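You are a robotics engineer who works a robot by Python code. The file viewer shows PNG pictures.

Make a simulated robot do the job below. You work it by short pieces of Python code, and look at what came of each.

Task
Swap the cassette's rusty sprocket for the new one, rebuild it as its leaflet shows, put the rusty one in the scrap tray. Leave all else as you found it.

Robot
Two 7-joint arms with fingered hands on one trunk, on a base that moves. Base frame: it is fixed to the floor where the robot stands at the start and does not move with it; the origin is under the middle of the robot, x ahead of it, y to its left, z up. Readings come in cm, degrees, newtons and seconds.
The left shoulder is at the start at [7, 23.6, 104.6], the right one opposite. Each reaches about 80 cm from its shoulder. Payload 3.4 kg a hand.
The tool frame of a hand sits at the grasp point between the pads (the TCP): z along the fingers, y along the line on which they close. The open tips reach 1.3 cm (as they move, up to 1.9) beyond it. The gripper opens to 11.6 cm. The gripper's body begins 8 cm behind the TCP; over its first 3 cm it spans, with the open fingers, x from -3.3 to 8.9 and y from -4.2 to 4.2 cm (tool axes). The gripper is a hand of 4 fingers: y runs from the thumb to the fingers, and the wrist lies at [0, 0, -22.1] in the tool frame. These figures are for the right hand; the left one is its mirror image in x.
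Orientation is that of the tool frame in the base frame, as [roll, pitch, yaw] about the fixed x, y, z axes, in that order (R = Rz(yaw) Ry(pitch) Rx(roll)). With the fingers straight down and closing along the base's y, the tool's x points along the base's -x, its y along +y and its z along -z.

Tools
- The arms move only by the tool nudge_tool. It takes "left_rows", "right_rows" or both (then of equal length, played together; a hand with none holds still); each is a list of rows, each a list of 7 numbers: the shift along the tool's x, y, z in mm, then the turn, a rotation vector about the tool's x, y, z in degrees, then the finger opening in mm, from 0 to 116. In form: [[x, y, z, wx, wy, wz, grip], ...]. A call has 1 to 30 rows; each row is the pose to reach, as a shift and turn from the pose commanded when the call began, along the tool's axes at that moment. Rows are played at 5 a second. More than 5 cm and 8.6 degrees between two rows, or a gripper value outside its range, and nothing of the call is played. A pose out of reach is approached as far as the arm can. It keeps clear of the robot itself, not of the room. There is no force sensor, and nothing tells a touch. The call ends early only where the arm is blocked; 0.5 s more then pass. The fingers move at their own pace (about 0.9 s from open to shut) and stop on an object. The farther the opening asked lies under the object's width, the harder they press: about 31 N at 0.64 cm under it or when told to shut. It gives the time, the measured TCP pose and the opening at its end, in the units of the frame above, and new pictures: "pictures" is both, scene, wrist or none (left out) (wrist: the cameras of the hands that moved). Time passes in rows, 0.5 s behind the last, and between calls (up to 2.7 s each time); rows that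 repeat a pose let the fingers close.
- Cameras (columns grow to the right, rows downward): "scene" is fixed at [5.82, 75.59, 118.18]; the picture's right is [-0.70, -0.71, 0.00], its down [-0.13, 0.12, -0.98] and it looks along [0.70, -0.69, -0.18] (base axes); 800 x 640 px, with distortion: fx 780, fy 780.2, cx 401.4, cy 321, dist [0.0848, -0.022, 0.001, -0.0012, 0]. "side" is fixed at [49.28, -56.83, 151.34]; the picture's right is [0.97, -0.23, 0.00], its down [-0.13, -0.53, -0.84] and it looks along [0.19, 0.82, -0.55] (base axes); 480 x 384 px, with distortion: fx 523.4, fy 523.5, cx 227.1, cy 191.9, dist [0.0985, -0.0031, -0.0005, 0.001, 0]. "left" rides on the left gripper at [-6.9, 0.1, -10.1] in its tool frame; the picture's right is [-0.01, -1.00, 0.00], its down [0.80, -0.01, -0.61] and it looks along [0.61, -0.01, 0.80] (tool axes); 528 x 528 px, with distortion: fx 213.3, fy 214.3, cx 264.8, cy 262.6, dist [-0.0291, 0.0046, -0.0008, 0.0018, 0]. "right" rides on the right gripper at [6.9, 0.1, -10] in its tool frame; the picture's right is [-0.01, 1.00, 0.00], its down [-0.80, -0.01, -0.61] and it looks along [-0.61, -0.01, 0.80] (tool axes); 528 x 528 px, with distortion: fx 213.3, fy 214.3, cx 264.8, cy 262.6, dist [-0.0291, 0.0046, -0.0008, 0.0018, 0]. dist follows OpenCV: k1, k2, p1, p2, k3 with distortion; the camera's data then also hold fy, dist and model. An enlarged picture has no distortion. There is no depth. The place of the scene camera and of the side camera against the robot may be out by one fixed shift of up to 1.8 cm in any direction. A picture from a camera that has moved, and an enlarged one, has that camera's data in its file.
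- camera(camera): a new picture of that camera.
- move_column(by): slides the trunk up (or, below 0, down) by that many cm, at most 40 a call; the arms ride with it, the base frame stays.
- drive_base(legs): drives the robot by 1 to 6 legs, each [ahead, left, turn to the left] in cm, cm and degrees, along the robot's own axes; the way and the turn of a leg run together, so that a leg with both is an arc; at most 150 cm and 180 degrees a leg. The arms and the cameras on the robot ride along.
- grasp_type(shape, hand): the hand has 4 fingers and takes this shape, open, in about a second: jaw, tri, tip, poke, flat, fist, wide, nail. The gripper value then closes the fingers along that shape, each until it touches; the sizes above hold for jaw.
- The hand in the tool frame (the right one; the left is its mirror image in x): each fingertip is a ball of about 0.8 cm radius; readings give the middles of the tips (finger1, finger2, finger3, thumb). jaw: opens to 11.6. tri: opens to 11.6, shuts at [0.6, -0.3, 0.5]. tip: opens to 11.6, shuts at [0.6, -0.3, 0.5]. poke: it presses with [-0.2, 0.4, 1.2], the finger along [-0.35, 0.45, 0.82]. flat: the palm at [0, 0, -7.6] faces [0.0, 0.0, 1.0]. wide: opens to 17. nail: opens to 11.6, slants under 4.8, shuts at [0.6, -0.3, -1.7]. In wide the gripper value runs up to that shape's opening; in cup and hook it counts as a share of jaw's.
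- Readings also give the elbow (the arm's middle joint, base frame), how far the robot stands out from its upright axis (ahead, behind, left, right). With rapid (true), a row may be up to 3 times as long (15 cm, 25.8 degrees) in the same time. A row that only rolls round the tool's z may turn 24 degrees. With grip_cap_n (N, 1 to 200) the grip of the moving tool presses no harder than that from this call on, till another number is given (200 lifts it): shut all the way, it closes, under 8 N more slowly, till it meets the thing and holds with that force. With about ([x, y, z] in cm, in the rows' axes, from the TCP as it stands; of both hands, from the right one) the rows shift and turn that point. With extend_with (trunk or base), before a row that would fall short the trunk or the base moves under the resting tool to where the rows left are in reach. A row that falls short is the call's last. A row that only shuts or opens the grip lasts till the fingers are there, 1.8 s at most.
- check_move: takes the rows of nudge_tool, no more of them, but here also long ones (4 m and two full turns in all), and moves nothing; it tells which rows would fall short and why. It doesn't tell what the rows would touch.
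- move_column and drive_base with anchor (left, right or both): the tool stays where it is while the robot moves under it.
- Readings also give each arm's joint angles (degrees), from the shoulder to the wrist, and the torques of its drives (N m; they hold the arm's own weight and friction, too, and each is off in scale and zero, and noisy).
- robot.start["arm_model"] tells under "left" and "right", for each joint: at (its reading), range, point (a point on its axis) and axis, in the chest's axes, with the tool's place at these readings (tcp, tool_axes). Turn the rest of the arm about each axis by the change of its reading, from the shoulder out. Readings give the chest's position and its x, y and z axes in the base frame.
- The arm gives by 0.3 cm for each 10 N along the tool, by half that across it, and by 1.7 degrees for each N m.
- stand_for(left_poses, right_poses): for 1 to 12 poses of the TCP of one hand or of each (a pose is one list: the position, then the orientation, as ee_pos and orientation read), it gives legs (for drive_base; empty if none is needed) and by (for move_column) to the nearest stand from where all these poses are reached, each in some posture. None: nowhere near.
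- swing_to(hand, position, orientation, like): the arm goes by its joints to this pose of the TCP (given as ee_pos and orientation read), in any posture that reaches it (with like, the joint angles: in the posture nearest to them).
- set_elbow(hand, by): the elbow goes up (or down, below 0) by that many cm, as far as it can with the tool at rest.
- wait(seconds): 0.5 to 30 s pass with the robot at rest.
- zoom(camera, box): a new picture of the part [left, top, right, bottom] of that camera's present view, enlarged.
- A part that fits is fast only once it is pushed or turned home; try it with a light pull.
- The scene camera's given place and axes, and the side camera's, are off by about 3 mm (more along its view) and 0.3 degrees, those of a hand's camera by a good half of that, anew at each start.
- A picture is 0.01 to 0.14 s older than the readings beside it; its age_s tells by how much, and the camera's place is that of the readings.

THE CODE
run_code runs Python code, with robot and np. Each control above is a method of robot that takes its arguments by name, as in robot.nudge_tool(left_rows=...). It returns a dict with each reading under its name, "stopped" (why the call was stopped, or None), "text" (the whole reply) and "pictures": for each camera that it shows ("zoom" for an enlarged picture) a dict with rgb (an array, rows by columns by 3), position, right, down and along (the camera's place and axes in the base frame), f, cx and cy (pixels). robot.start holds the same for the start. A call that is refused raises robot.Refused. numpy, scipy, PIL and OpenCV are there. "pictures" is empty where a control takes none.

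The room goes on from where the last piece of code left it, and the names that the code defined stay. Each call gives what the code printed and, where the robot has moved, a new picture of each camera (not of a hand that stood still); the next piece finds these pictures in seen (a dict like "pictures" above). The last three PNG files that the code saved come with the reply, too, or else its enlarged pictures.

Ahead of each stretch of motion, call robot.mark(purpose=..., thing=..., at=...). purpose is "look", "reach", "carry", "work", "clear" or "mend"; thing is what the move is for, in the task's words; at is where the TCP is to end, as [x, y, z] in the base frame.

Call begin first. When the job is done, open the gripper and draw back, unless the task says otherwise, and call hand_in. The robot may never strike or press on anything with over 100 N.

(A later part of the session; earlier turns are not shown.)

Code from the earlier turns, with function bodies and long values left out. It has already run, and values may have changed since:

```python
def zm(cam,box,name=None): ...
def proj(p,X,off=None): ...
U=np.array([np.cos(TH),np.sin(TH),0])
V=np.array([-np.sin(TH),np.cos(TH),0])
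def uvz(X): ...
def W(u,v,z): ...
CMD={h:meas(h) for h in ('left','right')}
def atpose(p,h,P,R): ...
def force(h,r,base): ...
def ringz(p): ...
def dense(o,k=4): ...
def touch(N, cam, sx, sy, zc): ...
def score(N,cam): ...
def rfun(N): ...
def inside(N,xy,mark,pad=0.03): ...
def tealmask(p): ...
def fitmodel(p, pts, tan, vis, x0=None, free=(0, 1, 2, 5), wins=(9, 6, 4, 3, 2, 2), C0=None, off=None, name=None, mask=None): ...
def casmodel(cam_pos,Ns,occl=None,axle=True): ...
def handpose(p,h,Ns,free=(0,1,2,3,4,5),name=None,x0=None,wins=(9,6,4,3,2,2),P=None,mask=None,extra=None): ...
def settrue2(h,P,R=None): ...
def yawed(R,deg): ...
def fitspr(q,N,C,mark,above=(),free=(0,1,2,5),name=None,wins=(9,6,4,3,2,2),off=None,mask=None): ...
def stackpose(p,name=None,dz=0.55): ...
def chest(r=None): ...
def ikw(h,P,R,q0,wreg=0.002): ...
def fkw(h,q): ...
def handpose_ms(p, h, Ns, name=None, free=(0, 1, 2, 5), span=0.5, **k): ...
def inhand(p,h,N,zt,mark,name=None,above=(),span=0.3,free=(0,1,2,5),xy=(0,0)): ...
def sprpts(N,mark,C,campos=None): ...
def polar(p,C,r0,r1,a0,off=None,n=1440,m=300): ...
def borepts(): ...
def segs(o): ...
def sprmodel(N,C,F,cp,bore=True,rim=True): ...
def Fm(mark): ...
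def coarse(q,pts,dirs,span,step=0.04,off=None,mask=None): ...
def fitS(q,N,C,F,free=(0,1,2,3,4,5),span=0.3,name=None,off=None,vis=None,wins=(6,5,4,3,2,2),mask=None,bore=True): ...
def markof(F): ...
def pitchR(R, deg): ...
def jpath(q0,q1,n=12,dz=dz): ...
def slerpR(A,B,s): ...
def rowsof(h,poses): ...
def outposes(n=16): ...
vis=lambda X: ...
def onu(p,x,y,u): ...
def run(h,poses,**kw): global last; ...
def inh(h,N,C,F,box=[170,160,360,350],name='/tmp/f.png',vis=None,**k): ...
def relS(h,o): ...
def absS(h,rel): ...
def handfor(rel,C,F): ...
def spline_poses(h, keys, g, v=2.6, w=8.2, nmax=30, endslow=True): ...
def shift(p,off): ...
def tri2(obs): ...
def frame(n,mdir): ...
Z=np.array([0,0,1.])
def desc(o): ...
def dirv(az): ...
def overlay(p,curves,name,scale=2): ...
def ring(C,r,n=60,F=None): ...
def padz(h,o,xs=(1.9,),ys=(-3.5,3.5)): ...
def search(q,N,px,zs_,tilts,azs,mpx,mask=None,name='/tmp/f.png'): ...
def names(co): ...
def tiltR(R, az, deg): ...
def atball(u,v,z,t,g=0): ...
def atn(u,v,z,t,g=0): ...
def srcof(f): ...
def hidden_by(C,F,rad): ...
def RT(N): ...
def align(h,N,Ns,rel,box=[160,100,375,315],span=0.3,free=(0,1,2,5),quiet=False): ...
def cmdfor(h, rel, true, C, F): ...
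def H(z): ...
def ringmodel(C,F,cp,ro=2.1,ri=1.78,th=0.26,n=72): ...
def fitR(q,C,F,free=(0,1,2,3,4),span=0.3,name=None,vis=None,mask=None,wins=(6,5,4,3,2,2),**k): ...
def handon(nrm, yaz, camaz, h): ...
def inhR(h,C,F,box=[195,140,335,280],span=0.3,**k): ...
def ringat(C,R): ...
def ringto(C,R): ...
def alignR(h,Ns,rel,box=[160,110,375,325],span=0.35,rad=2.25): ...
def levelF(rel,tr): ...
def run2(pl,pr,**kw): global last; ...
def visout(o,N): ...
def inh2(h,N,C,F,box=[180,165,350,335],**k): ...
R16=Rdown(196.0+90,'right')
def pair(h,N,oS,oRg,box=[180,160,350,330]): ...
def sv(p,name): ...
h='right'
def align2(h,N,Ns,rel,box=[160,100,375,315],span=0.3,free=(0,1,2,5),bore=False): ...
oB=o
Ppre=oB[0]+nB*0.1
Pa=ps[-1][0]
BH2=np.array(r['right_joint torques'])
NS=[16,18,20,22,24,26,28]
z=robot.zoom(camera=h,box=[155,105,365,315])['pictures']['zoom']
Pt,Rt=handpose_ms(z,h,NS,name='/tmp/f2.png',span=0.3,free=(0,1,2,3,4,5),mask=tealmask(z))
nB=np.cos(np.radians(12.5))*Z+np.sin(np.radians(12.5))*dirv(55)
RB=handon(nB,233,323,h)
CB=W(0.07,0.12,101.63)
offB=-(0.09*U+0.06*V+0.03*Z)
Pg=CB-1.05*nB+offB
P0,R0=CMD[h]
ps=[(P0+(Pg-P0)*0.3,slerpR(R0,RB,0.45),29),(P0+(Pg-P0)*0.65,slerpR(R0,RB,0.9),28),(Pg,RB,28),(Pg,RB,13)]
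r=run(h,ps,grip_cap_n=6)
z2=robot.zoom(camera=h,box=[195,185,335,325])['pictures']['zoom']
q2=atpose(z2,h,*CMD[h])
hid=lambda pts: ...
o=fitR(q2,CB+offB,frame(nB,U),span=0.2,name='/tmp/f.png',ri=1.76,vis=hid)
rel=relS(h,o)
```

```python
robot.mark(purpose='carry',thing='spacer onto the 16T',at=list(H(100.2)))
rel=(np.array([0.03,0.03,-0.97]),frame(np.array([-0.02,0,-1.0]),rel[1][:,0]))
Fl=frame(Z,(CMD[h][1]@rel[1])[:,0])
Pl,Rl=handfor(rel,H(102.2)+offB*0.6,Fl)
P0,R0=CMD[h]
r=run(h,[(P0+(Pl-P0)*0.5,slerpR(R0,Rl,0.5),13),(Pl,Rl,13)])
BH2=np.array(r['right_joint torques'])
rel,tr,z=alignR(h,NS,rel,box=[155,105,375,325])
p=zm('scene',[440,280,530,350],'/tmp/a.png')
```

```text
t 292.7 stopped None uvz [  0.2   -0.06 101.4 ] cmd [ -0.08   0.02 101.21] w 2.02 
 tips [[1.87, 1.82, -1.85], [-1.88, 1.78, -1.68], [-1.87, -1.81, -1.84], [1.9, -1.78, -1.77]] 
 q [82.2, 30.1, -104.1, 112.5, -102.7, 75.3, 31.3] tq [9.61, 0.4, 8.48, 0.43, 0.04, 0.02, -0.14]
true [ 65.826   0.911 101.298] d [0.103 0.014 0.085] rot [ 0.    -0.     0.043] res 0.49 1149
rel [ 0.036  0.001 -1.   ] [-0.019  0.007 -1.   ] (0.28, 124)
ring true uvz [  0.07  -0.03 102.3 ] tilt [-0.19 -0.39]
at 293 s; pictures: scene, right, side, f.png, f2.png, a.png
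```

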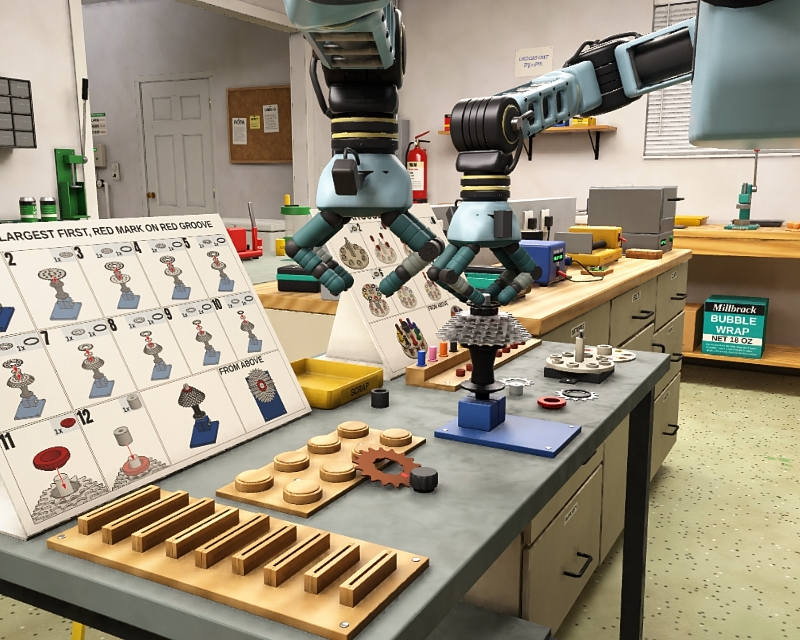

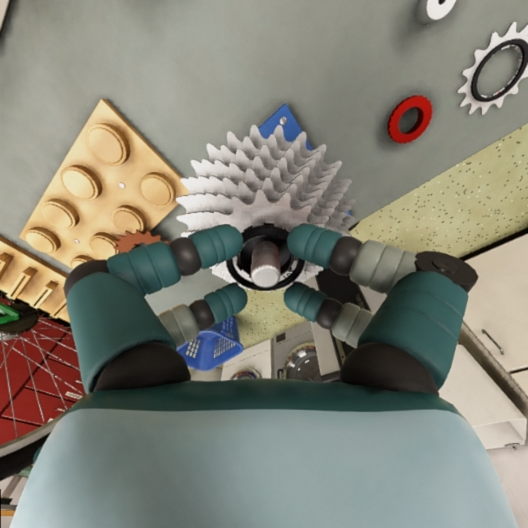

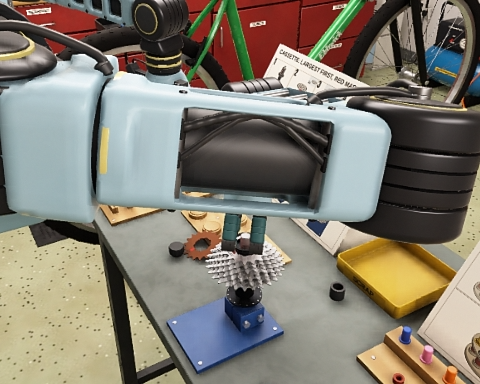

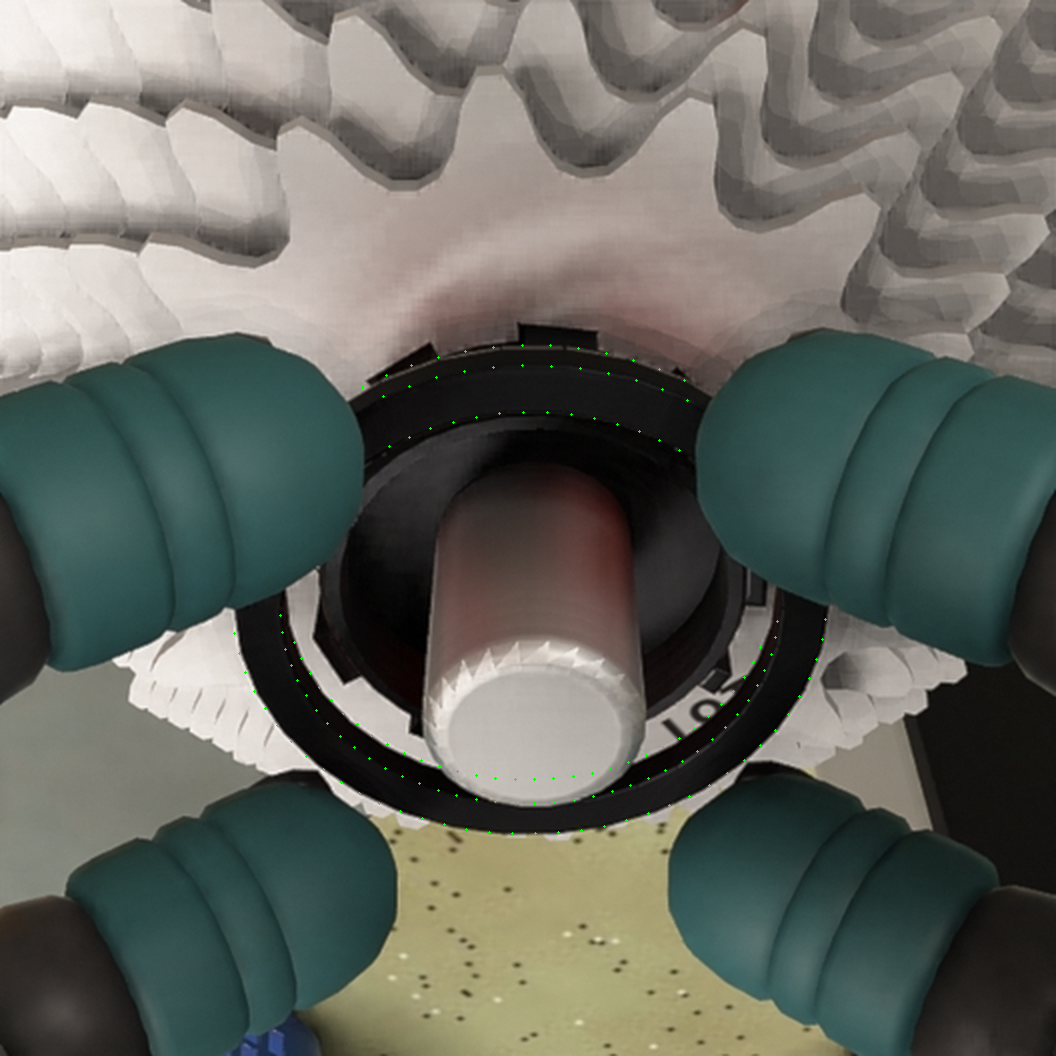

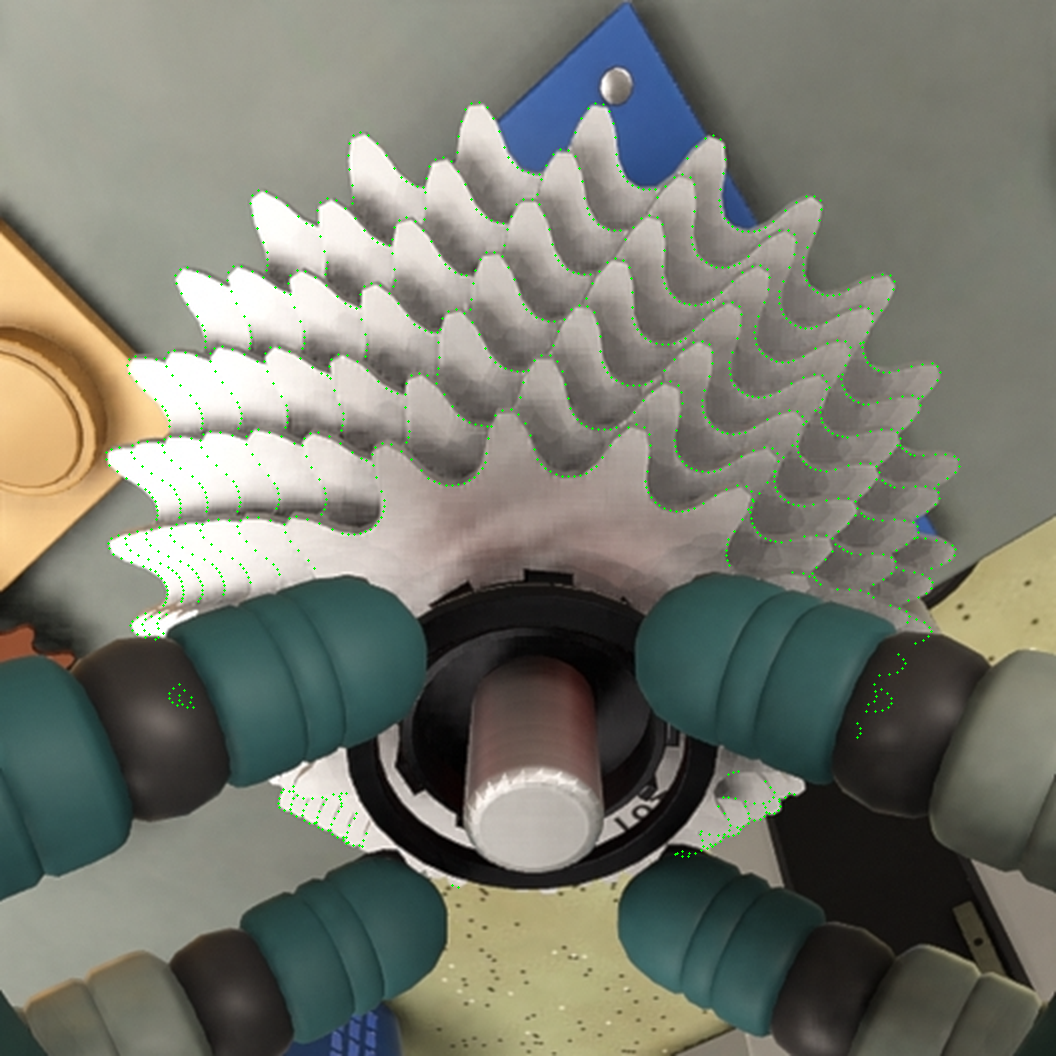

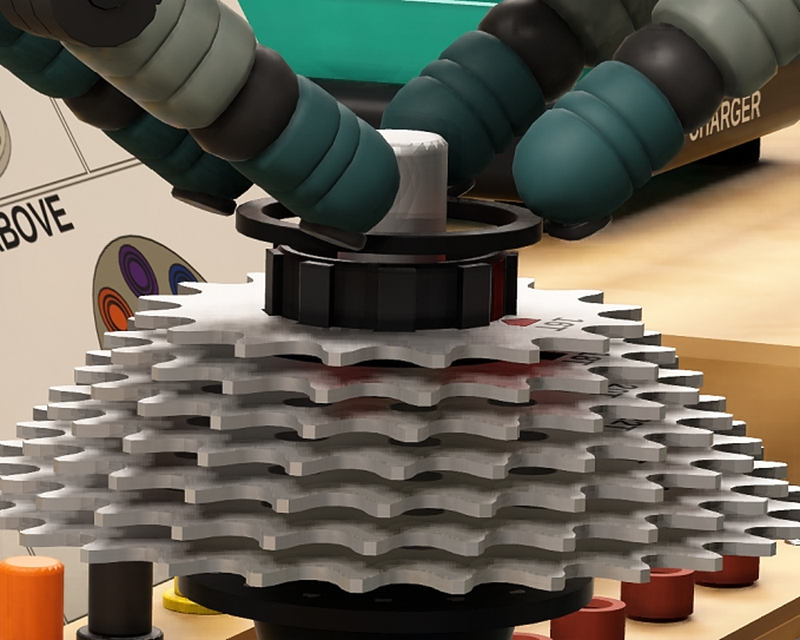

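```python
Fl=levelF(rel,tr)
P1,R1=cmdfor(h,rel,tr,H(102.1),Fl); P2,R2=cmdfor(h,rel,tr,H(101.65),Fl)
r=run(h,[(P1,R1,13),(P2,R2,13)]); print(force(h,r,BH2))
rel,tr,z=alignR(h,NS,rel,box=[155,105,375,325])
p=zm('scene',[440,280,530,350],'/tmp/a.png')
```

```text
t 293.4 stopped None uvz [ -0.02  -0.16 100.68] cmd [ -0.15   0.04 100.57] w 2.03 
 tips [[1.87, 1.82, -1.85], [-1.88, 1.78, -1.68], [-1.87, -1.81, -1.84], [1.9, -1.78, -1.77]] 
 q [81.5, 29.8, -104.6, 111.8, -103.0, 75.0, 31.2] tq [9.45, 0.1, 7.5, 0.76, 0.38, 0.12, -0.05]
[-1.38 -0.67 -0.4  -0.01 -0.01 -0.09]
true [ 65.727   0.868 100.633] d [ 0.083 -0.032  0.068] rot [ 0.    -0.     0.009] res 0.5 1137
rel [ 0.008  0.004 -0.977] [-0.02   0.013 -1.   ] (0.26, 92)
ring true uvz [ -0.06  -0.02 101.61] tilt [-0.25 -0.19]
at 293 s; pictures: scene, right, side, f.png, f2.png, a.png
```

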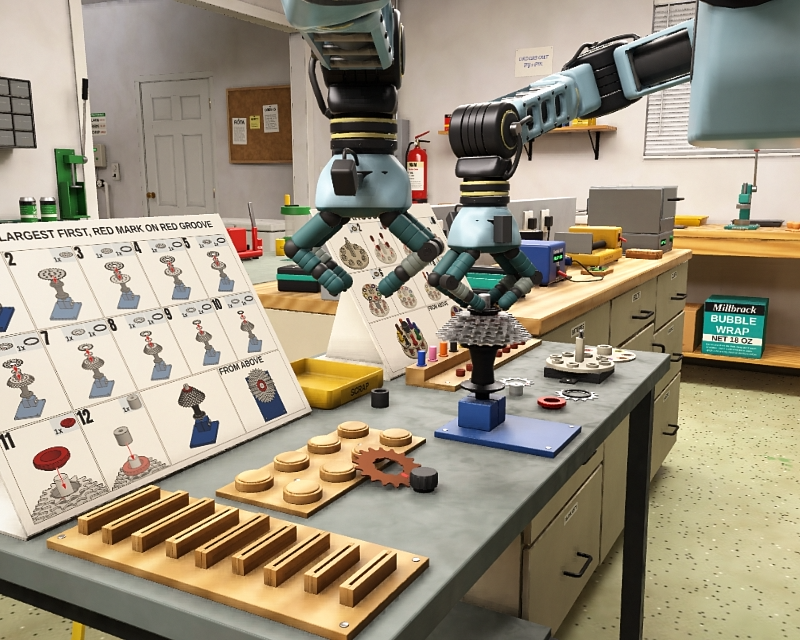

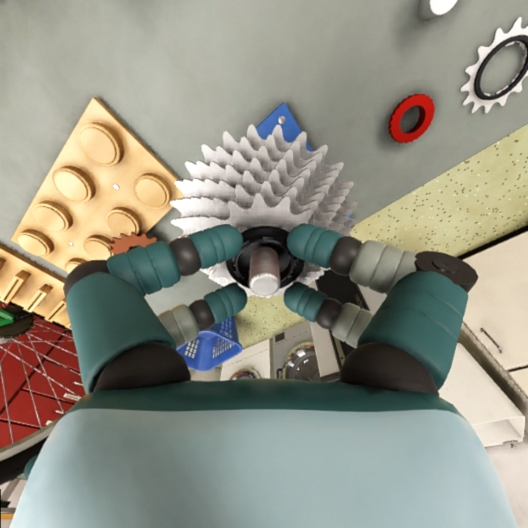

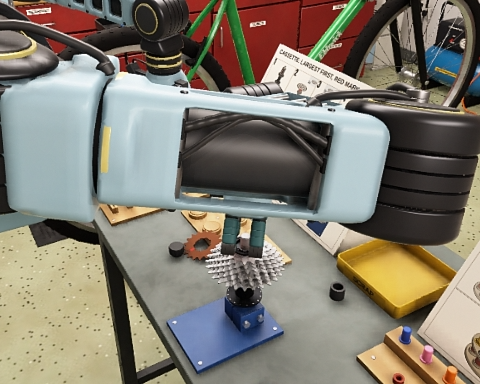

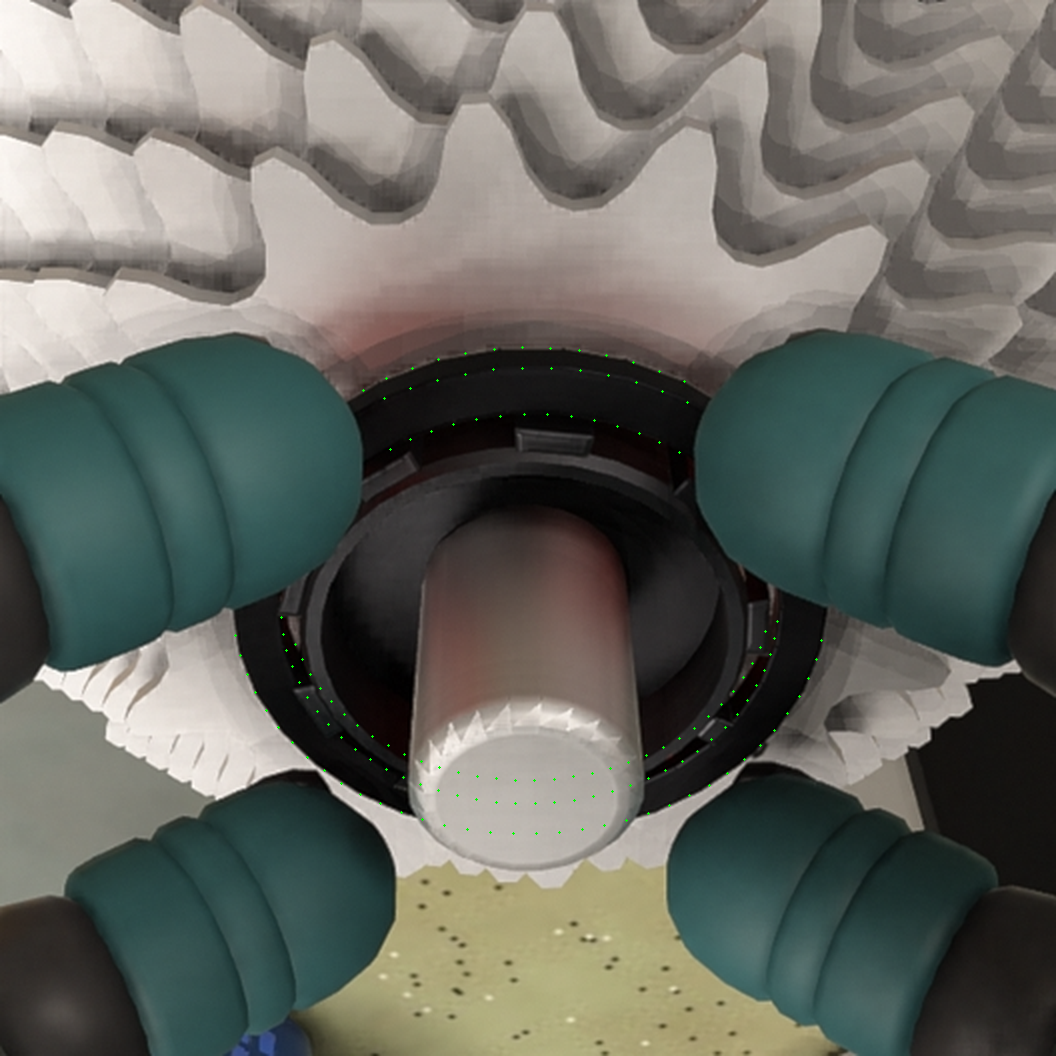

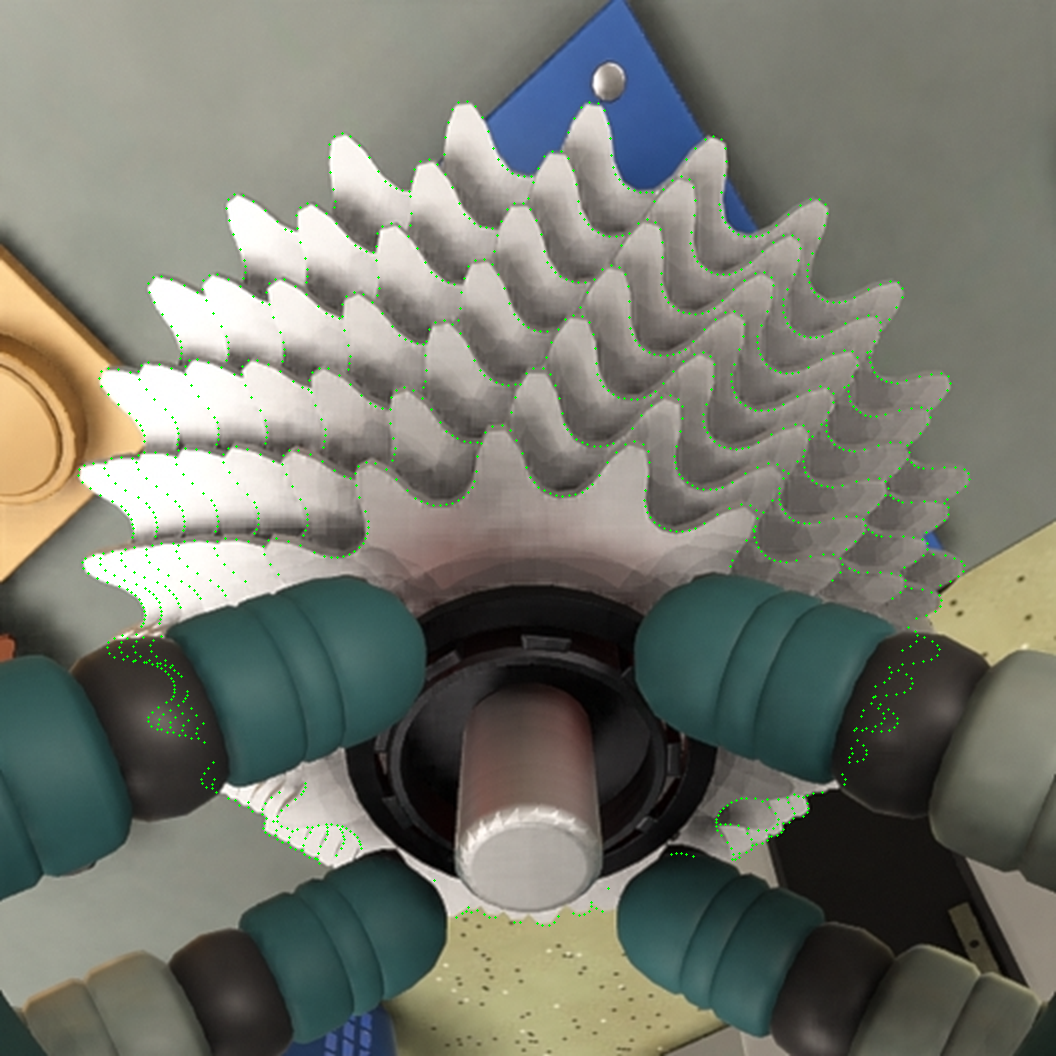

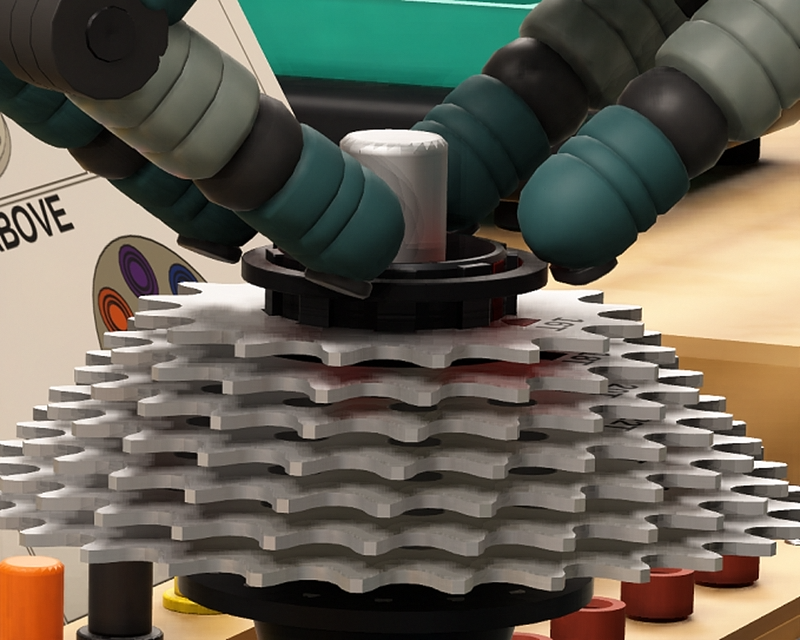

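```python
Fl=levelF(rel,tr)
P1,R1=cmdfor(h,rel,tr,W(-0.03,-0.01,101.2),Fl)
r=run(h,[(P1,R1,13),(P1,R1,13),(P1,R1,28)]); print(force(h,r,BH2))
p=zm('scene',[440,280,530,350],'/tmp/a.png')
robot.mark(purpose='reach',thing='14T sprocket with its spacer',at=list(W(-5.6,-22.0,85.4)))
keys=[(H(102.3),R1),(W(-0.8,-2.5,104.2),slerpR(R1,R16,0.15)),(W(-3.5,-12,101.5),slerpR(R1,R16,0.6)),(W(-5.3,-20.3,93),R16),(W(-5.6,-22.0,86.9),R16)]
ps=spline_poses(h,keys,47,v=3.4)
ps=[(P,R,30 if i<1 else 47) for i,(P,R,g) in enumerate(ps)]
print(np.round([uvz(p[0]) for p in ps],2))
r=run(h,ps)
B14=np.array(r['right_joint torques'])
a,b,d=pair(h,14,(W(-5.6,-22.0,86.25),Fm(196)),None,box=[185,150,345,310])
```

```text
t 294.7 stopped None uvz [ -0.03  -0.06 100.29] cmd [ -0.13   0.05 100.16] w 2.73 
 tips [[1.86, 2.23, -1.71], [-1.89, 2.17, -1.73], [-1.91, -2.24, -1.69], [1.92, -2.15, -1.67]] 
 q [81.1, 29.6, -104.9, 111.3, -103.4, 74.6, 31.0] tq [10.47, 0.08, 8.64, 0.38, 0.13, 0.14, -0.17]
[-0.14 -0.45  2.15 -0.03  0.02  0.03]
[[ -0.19  -0.67 103.23]
 [ -1.05  -3.28 104.4 ]
 [ -1.99  -6.32 104.31]
 [ -2.82  -9.33 103.13]
 [ -3.53 -12.12 101.42]
 [ -4.15 -14.79  99.49]
 [ -4.69 -17.25  97.29]
 [ -5.12 -19.35  94.72]
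 [ -5.39 -20.8   91.77]
 [ -5.51 -21.47  89.42]
 [ -5.57 -21.8   87.89]
 [ -5.6  -22.    86.9 ]]
t 298.3 stopped None uvz [ -5.12 -21.98  86.86] cmd [ -5.6 -22.   86.9] w 4.65 
 tips [[1.92, 2.81, -1.46], [-1.89, 2.75, -1.37], [-1.93, -2.77, -1.35], [1.87, -2.86, -1.39]] 
 q [67.8, 65.0, -118.0, 114.5, -124.5, 52.6, 63.1] tq [6.56, 1.81, 6.04, 0.8, 0.06, 0.23, -0.05]
C [ -5.77 -22.09  86.22] tilt 0.6 down az(uv) 122 mark az(base) 196.3 (0.48, 285)
ring - sprocket (u,v) [-0.    -0.018] (0.26, 183) sprocket in tool [0.089 0.175 0.679]
at 298 s; pictures: scene, right, side, a.png, f.png, f2.png
```

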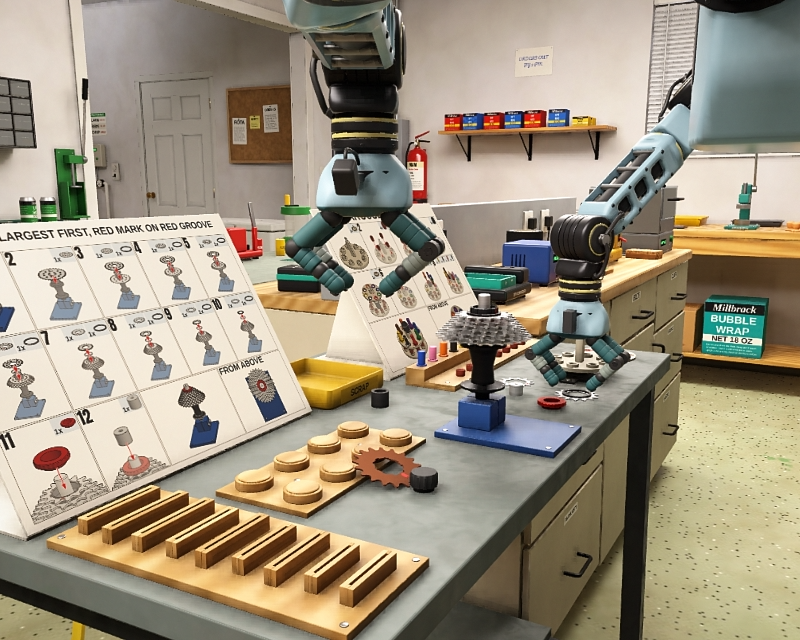

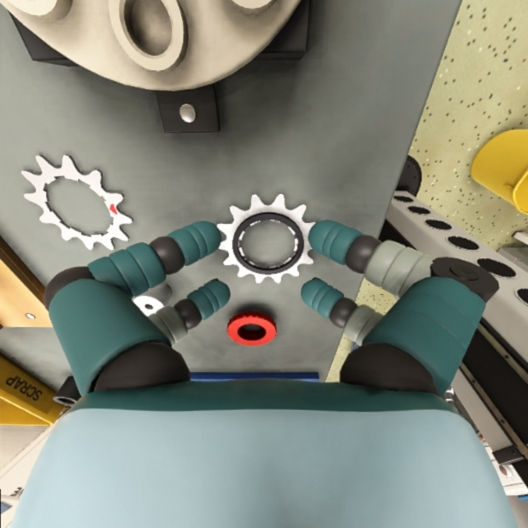

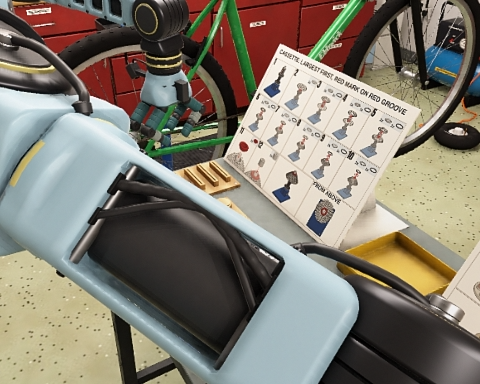

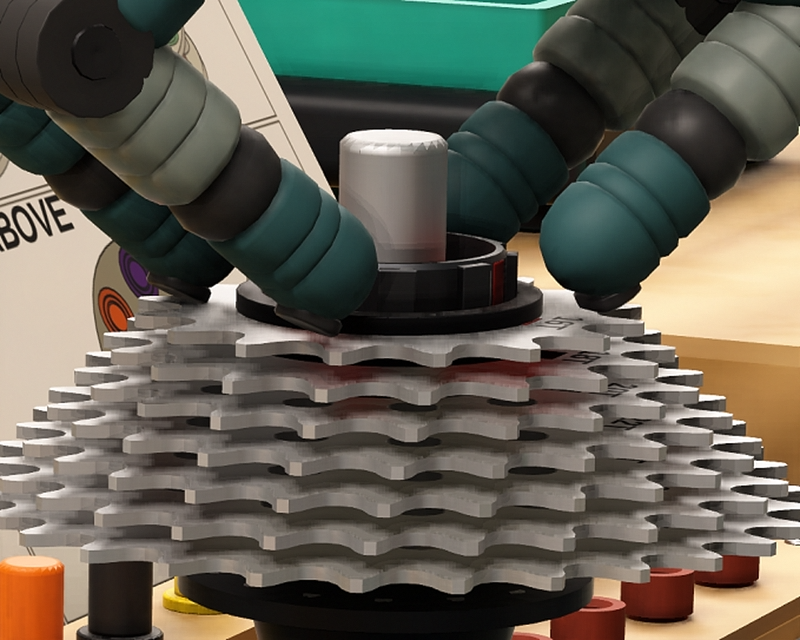

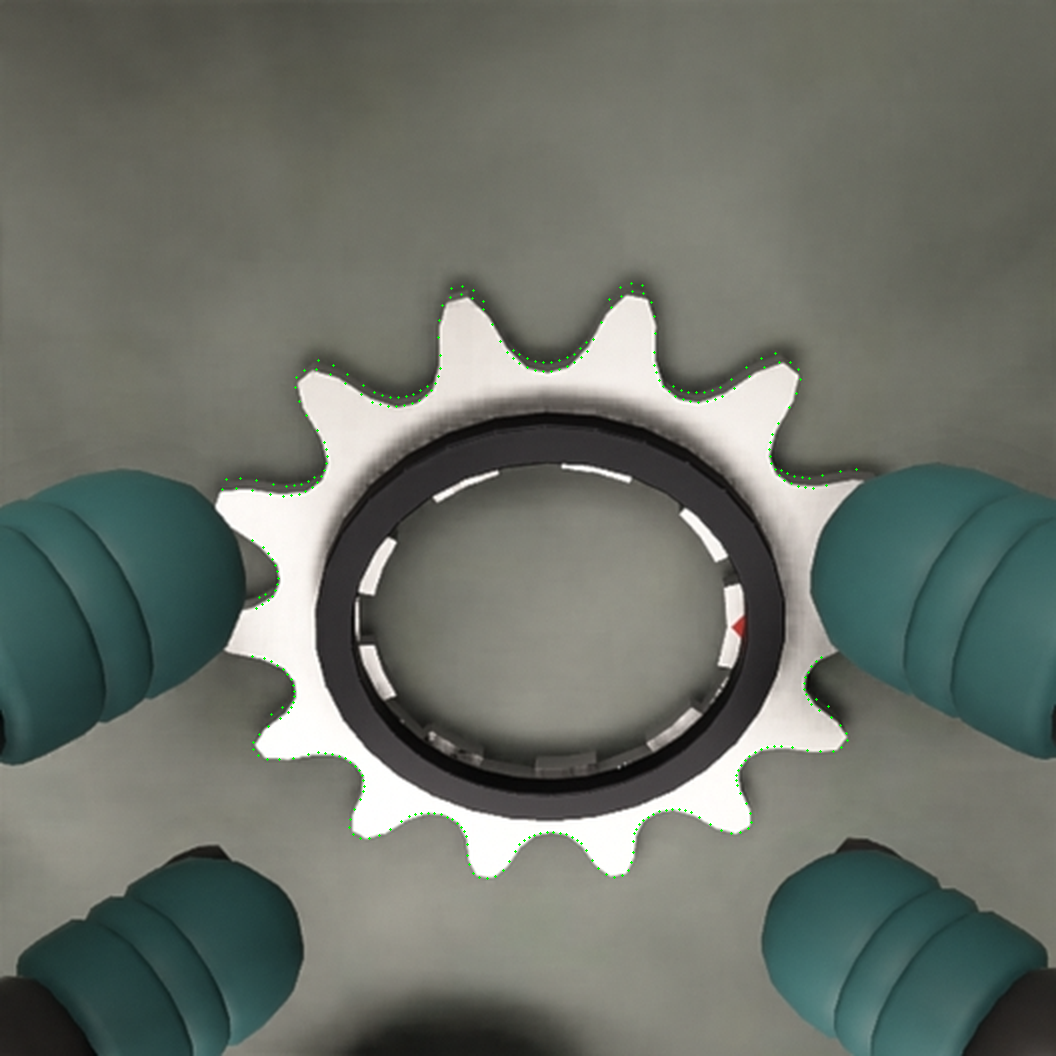

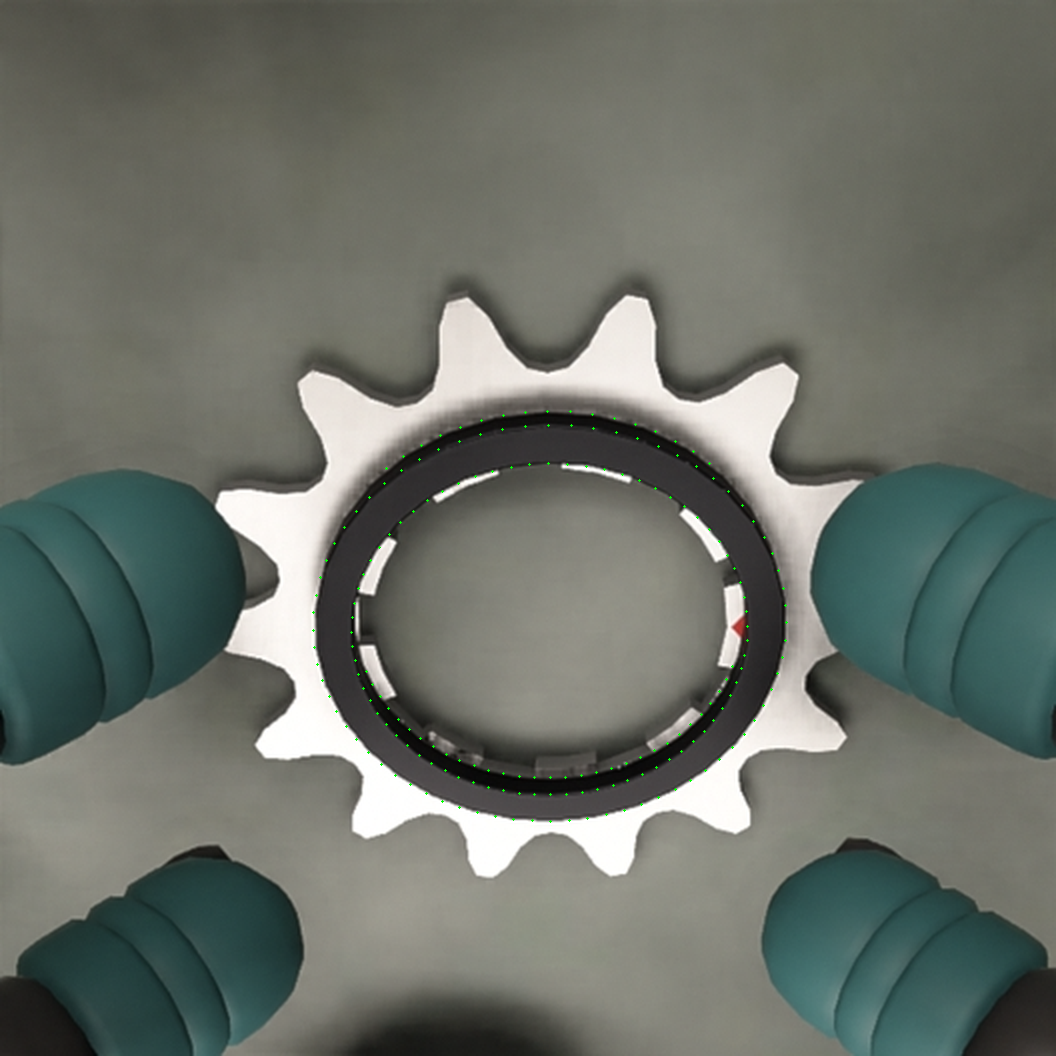

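```python
P=W(-5.72,-22.07,85.22)
r=run(h,[(P+[0,0,0.8],R16,47),(P+[0,0,0.2],R16,47),(P,R16,47)],grip_cap_n=10)
print(force(h,r,B14))
a,b,d=pair(h,14,(P+[0,0,0.75],a[1]),None)
```

```text
t 299.2 stopped None uvz [ -5.37 -22.02  85.47] cmd [ -5.72 -22.07  85.22] w 4.6 
 tips [[1.92, 2.81, -1.46], [-1.89, 2.75, -1.37], [-1.81, -2.72, -1.58], [1.87, -2.86, -1.39]] 
 q [65.8, 63.6, -118.1, 111.9, -125.6, 50.5, 63.4] tq [4.95, 1.99, 4.5, -0.8, 0.06, 0.13, -0.13]
[ 0.78 -0.1  -8.7   0.08  0.09  0.05]
C [ -5.74 -22.11  85.92] tilt 0.6 down az(uv) 73 mark az(base) 196.5 (0.48, 290)
ring - sprocket (u,v) [ 0.004 -0.005] (0.25, 190) sprocket in tool [ 0.038  0.017 -0.695]
at 299 s; pictures: scene, right, side, f.png, f2.png
```

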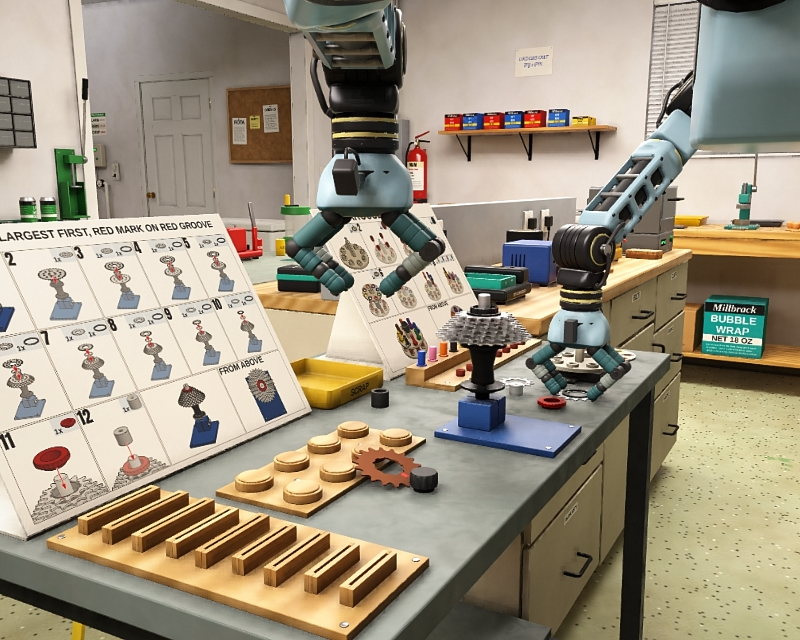

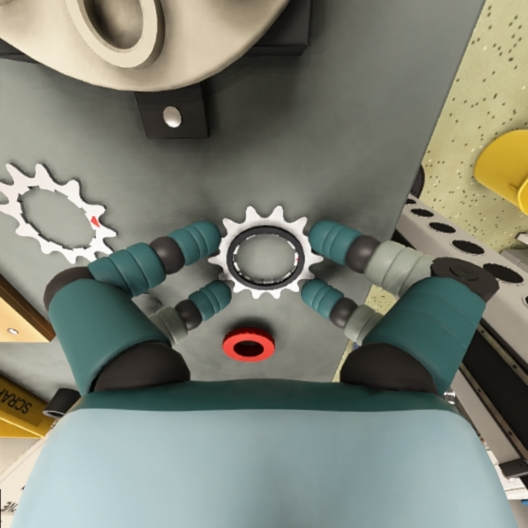

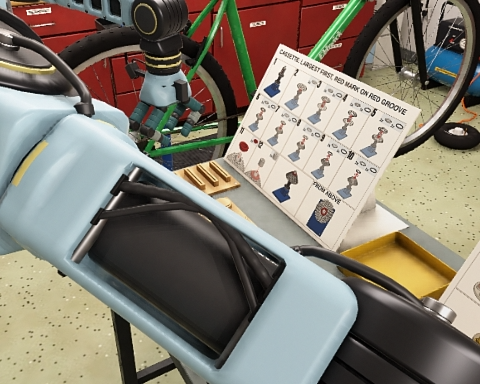

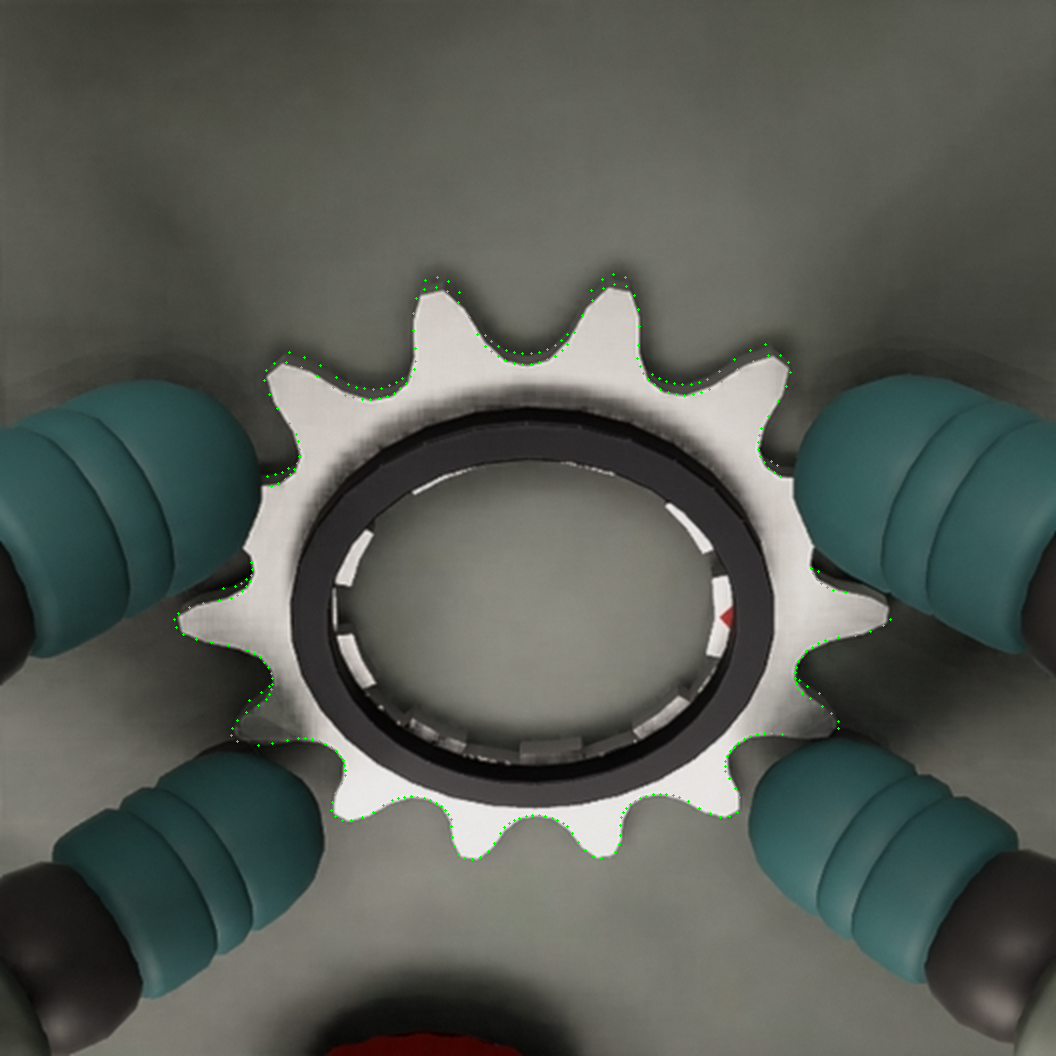

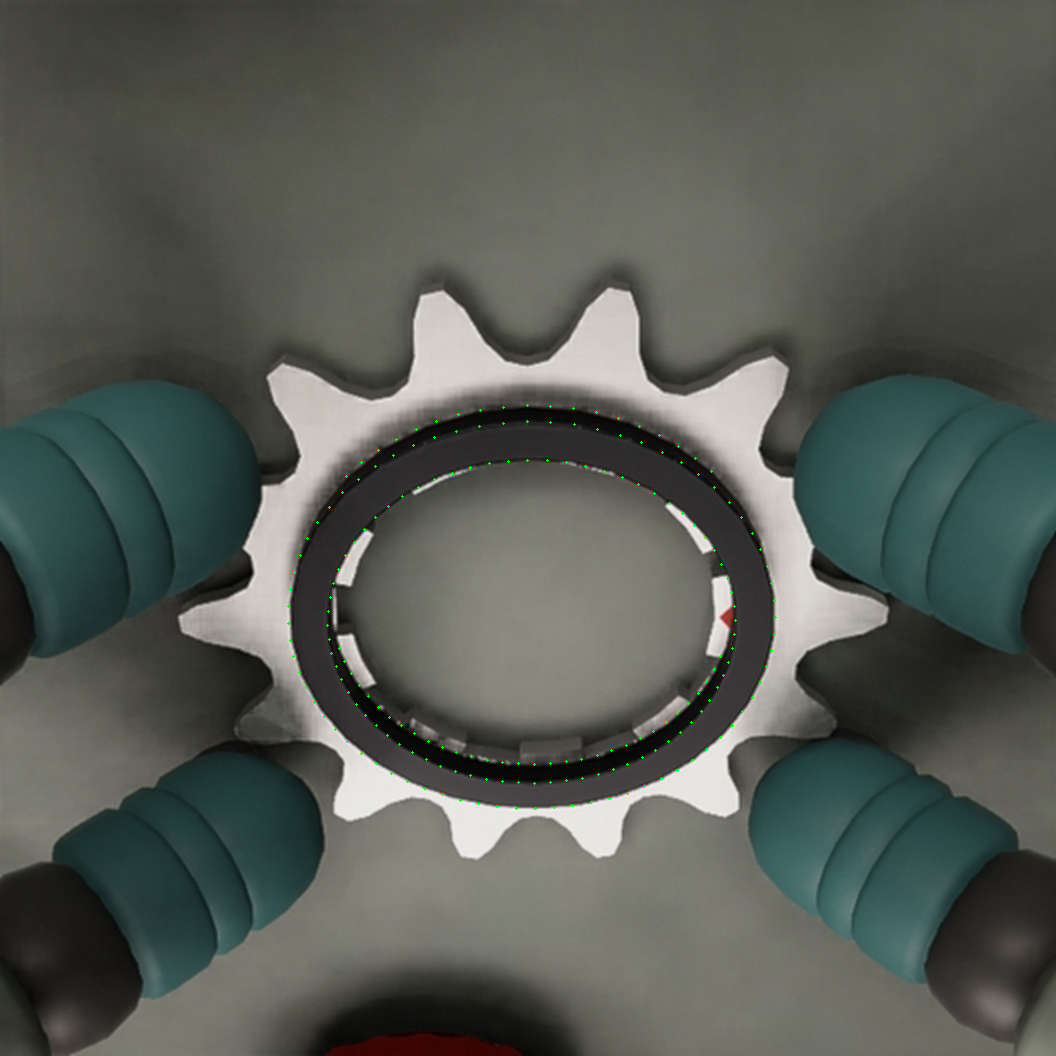

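```python
robot.mark(purpose='carry',thing='14T sprocket with its spacer',at=list(H(100.5)))
r=run(h,[(P,R16,0),(P+[0,0,0.5],R16,0),(P+[0,0,1.3],R16,0)],grip_cap_n=10)
a,b,d=pair(h,14,(CMD[h][0]+[0,0,0.85],a[1]),None); rel=relS(h,a); print(rel)
```

```text
t 300.4 stopped None uvz [ -5.39 -22.05  86.54] cmd [ -5.72 -22.07  86.52] w 4.15 
 tips [[1.92, 2.81, -1.46], [-1.89, 2.75, -1.37], [-1.95, -1.68, -1.72], [1.87, -2.86, -1.39]] 
 q [66.8, 65.0, -117.7, 113.9, -125.0, 52.0, 62.9] tq [7.55, 2.87, 6.35, 1.26, 0.12, 0.22, -0.14]
C [ -5.72 -22.12  87.52] tilt 2.8 down az(uv) 258 mark az(base) 195.8 (0.5, 73)
ring - sprocket (u,v) [ 0.066 -0.578] (0.38, 68) sprocket in tool [ 0.047  0.005 -1.005]
(array([ 0.047,  0.005, -1.005]), array([[-0.004,  0.999,  0.048],
       [ 1.   ,  0.004,  0.011],
       [ 0.011,  0.048, -0.999]]))
at 300 s; pictures: scene, right, side, f.png, f2.png
```

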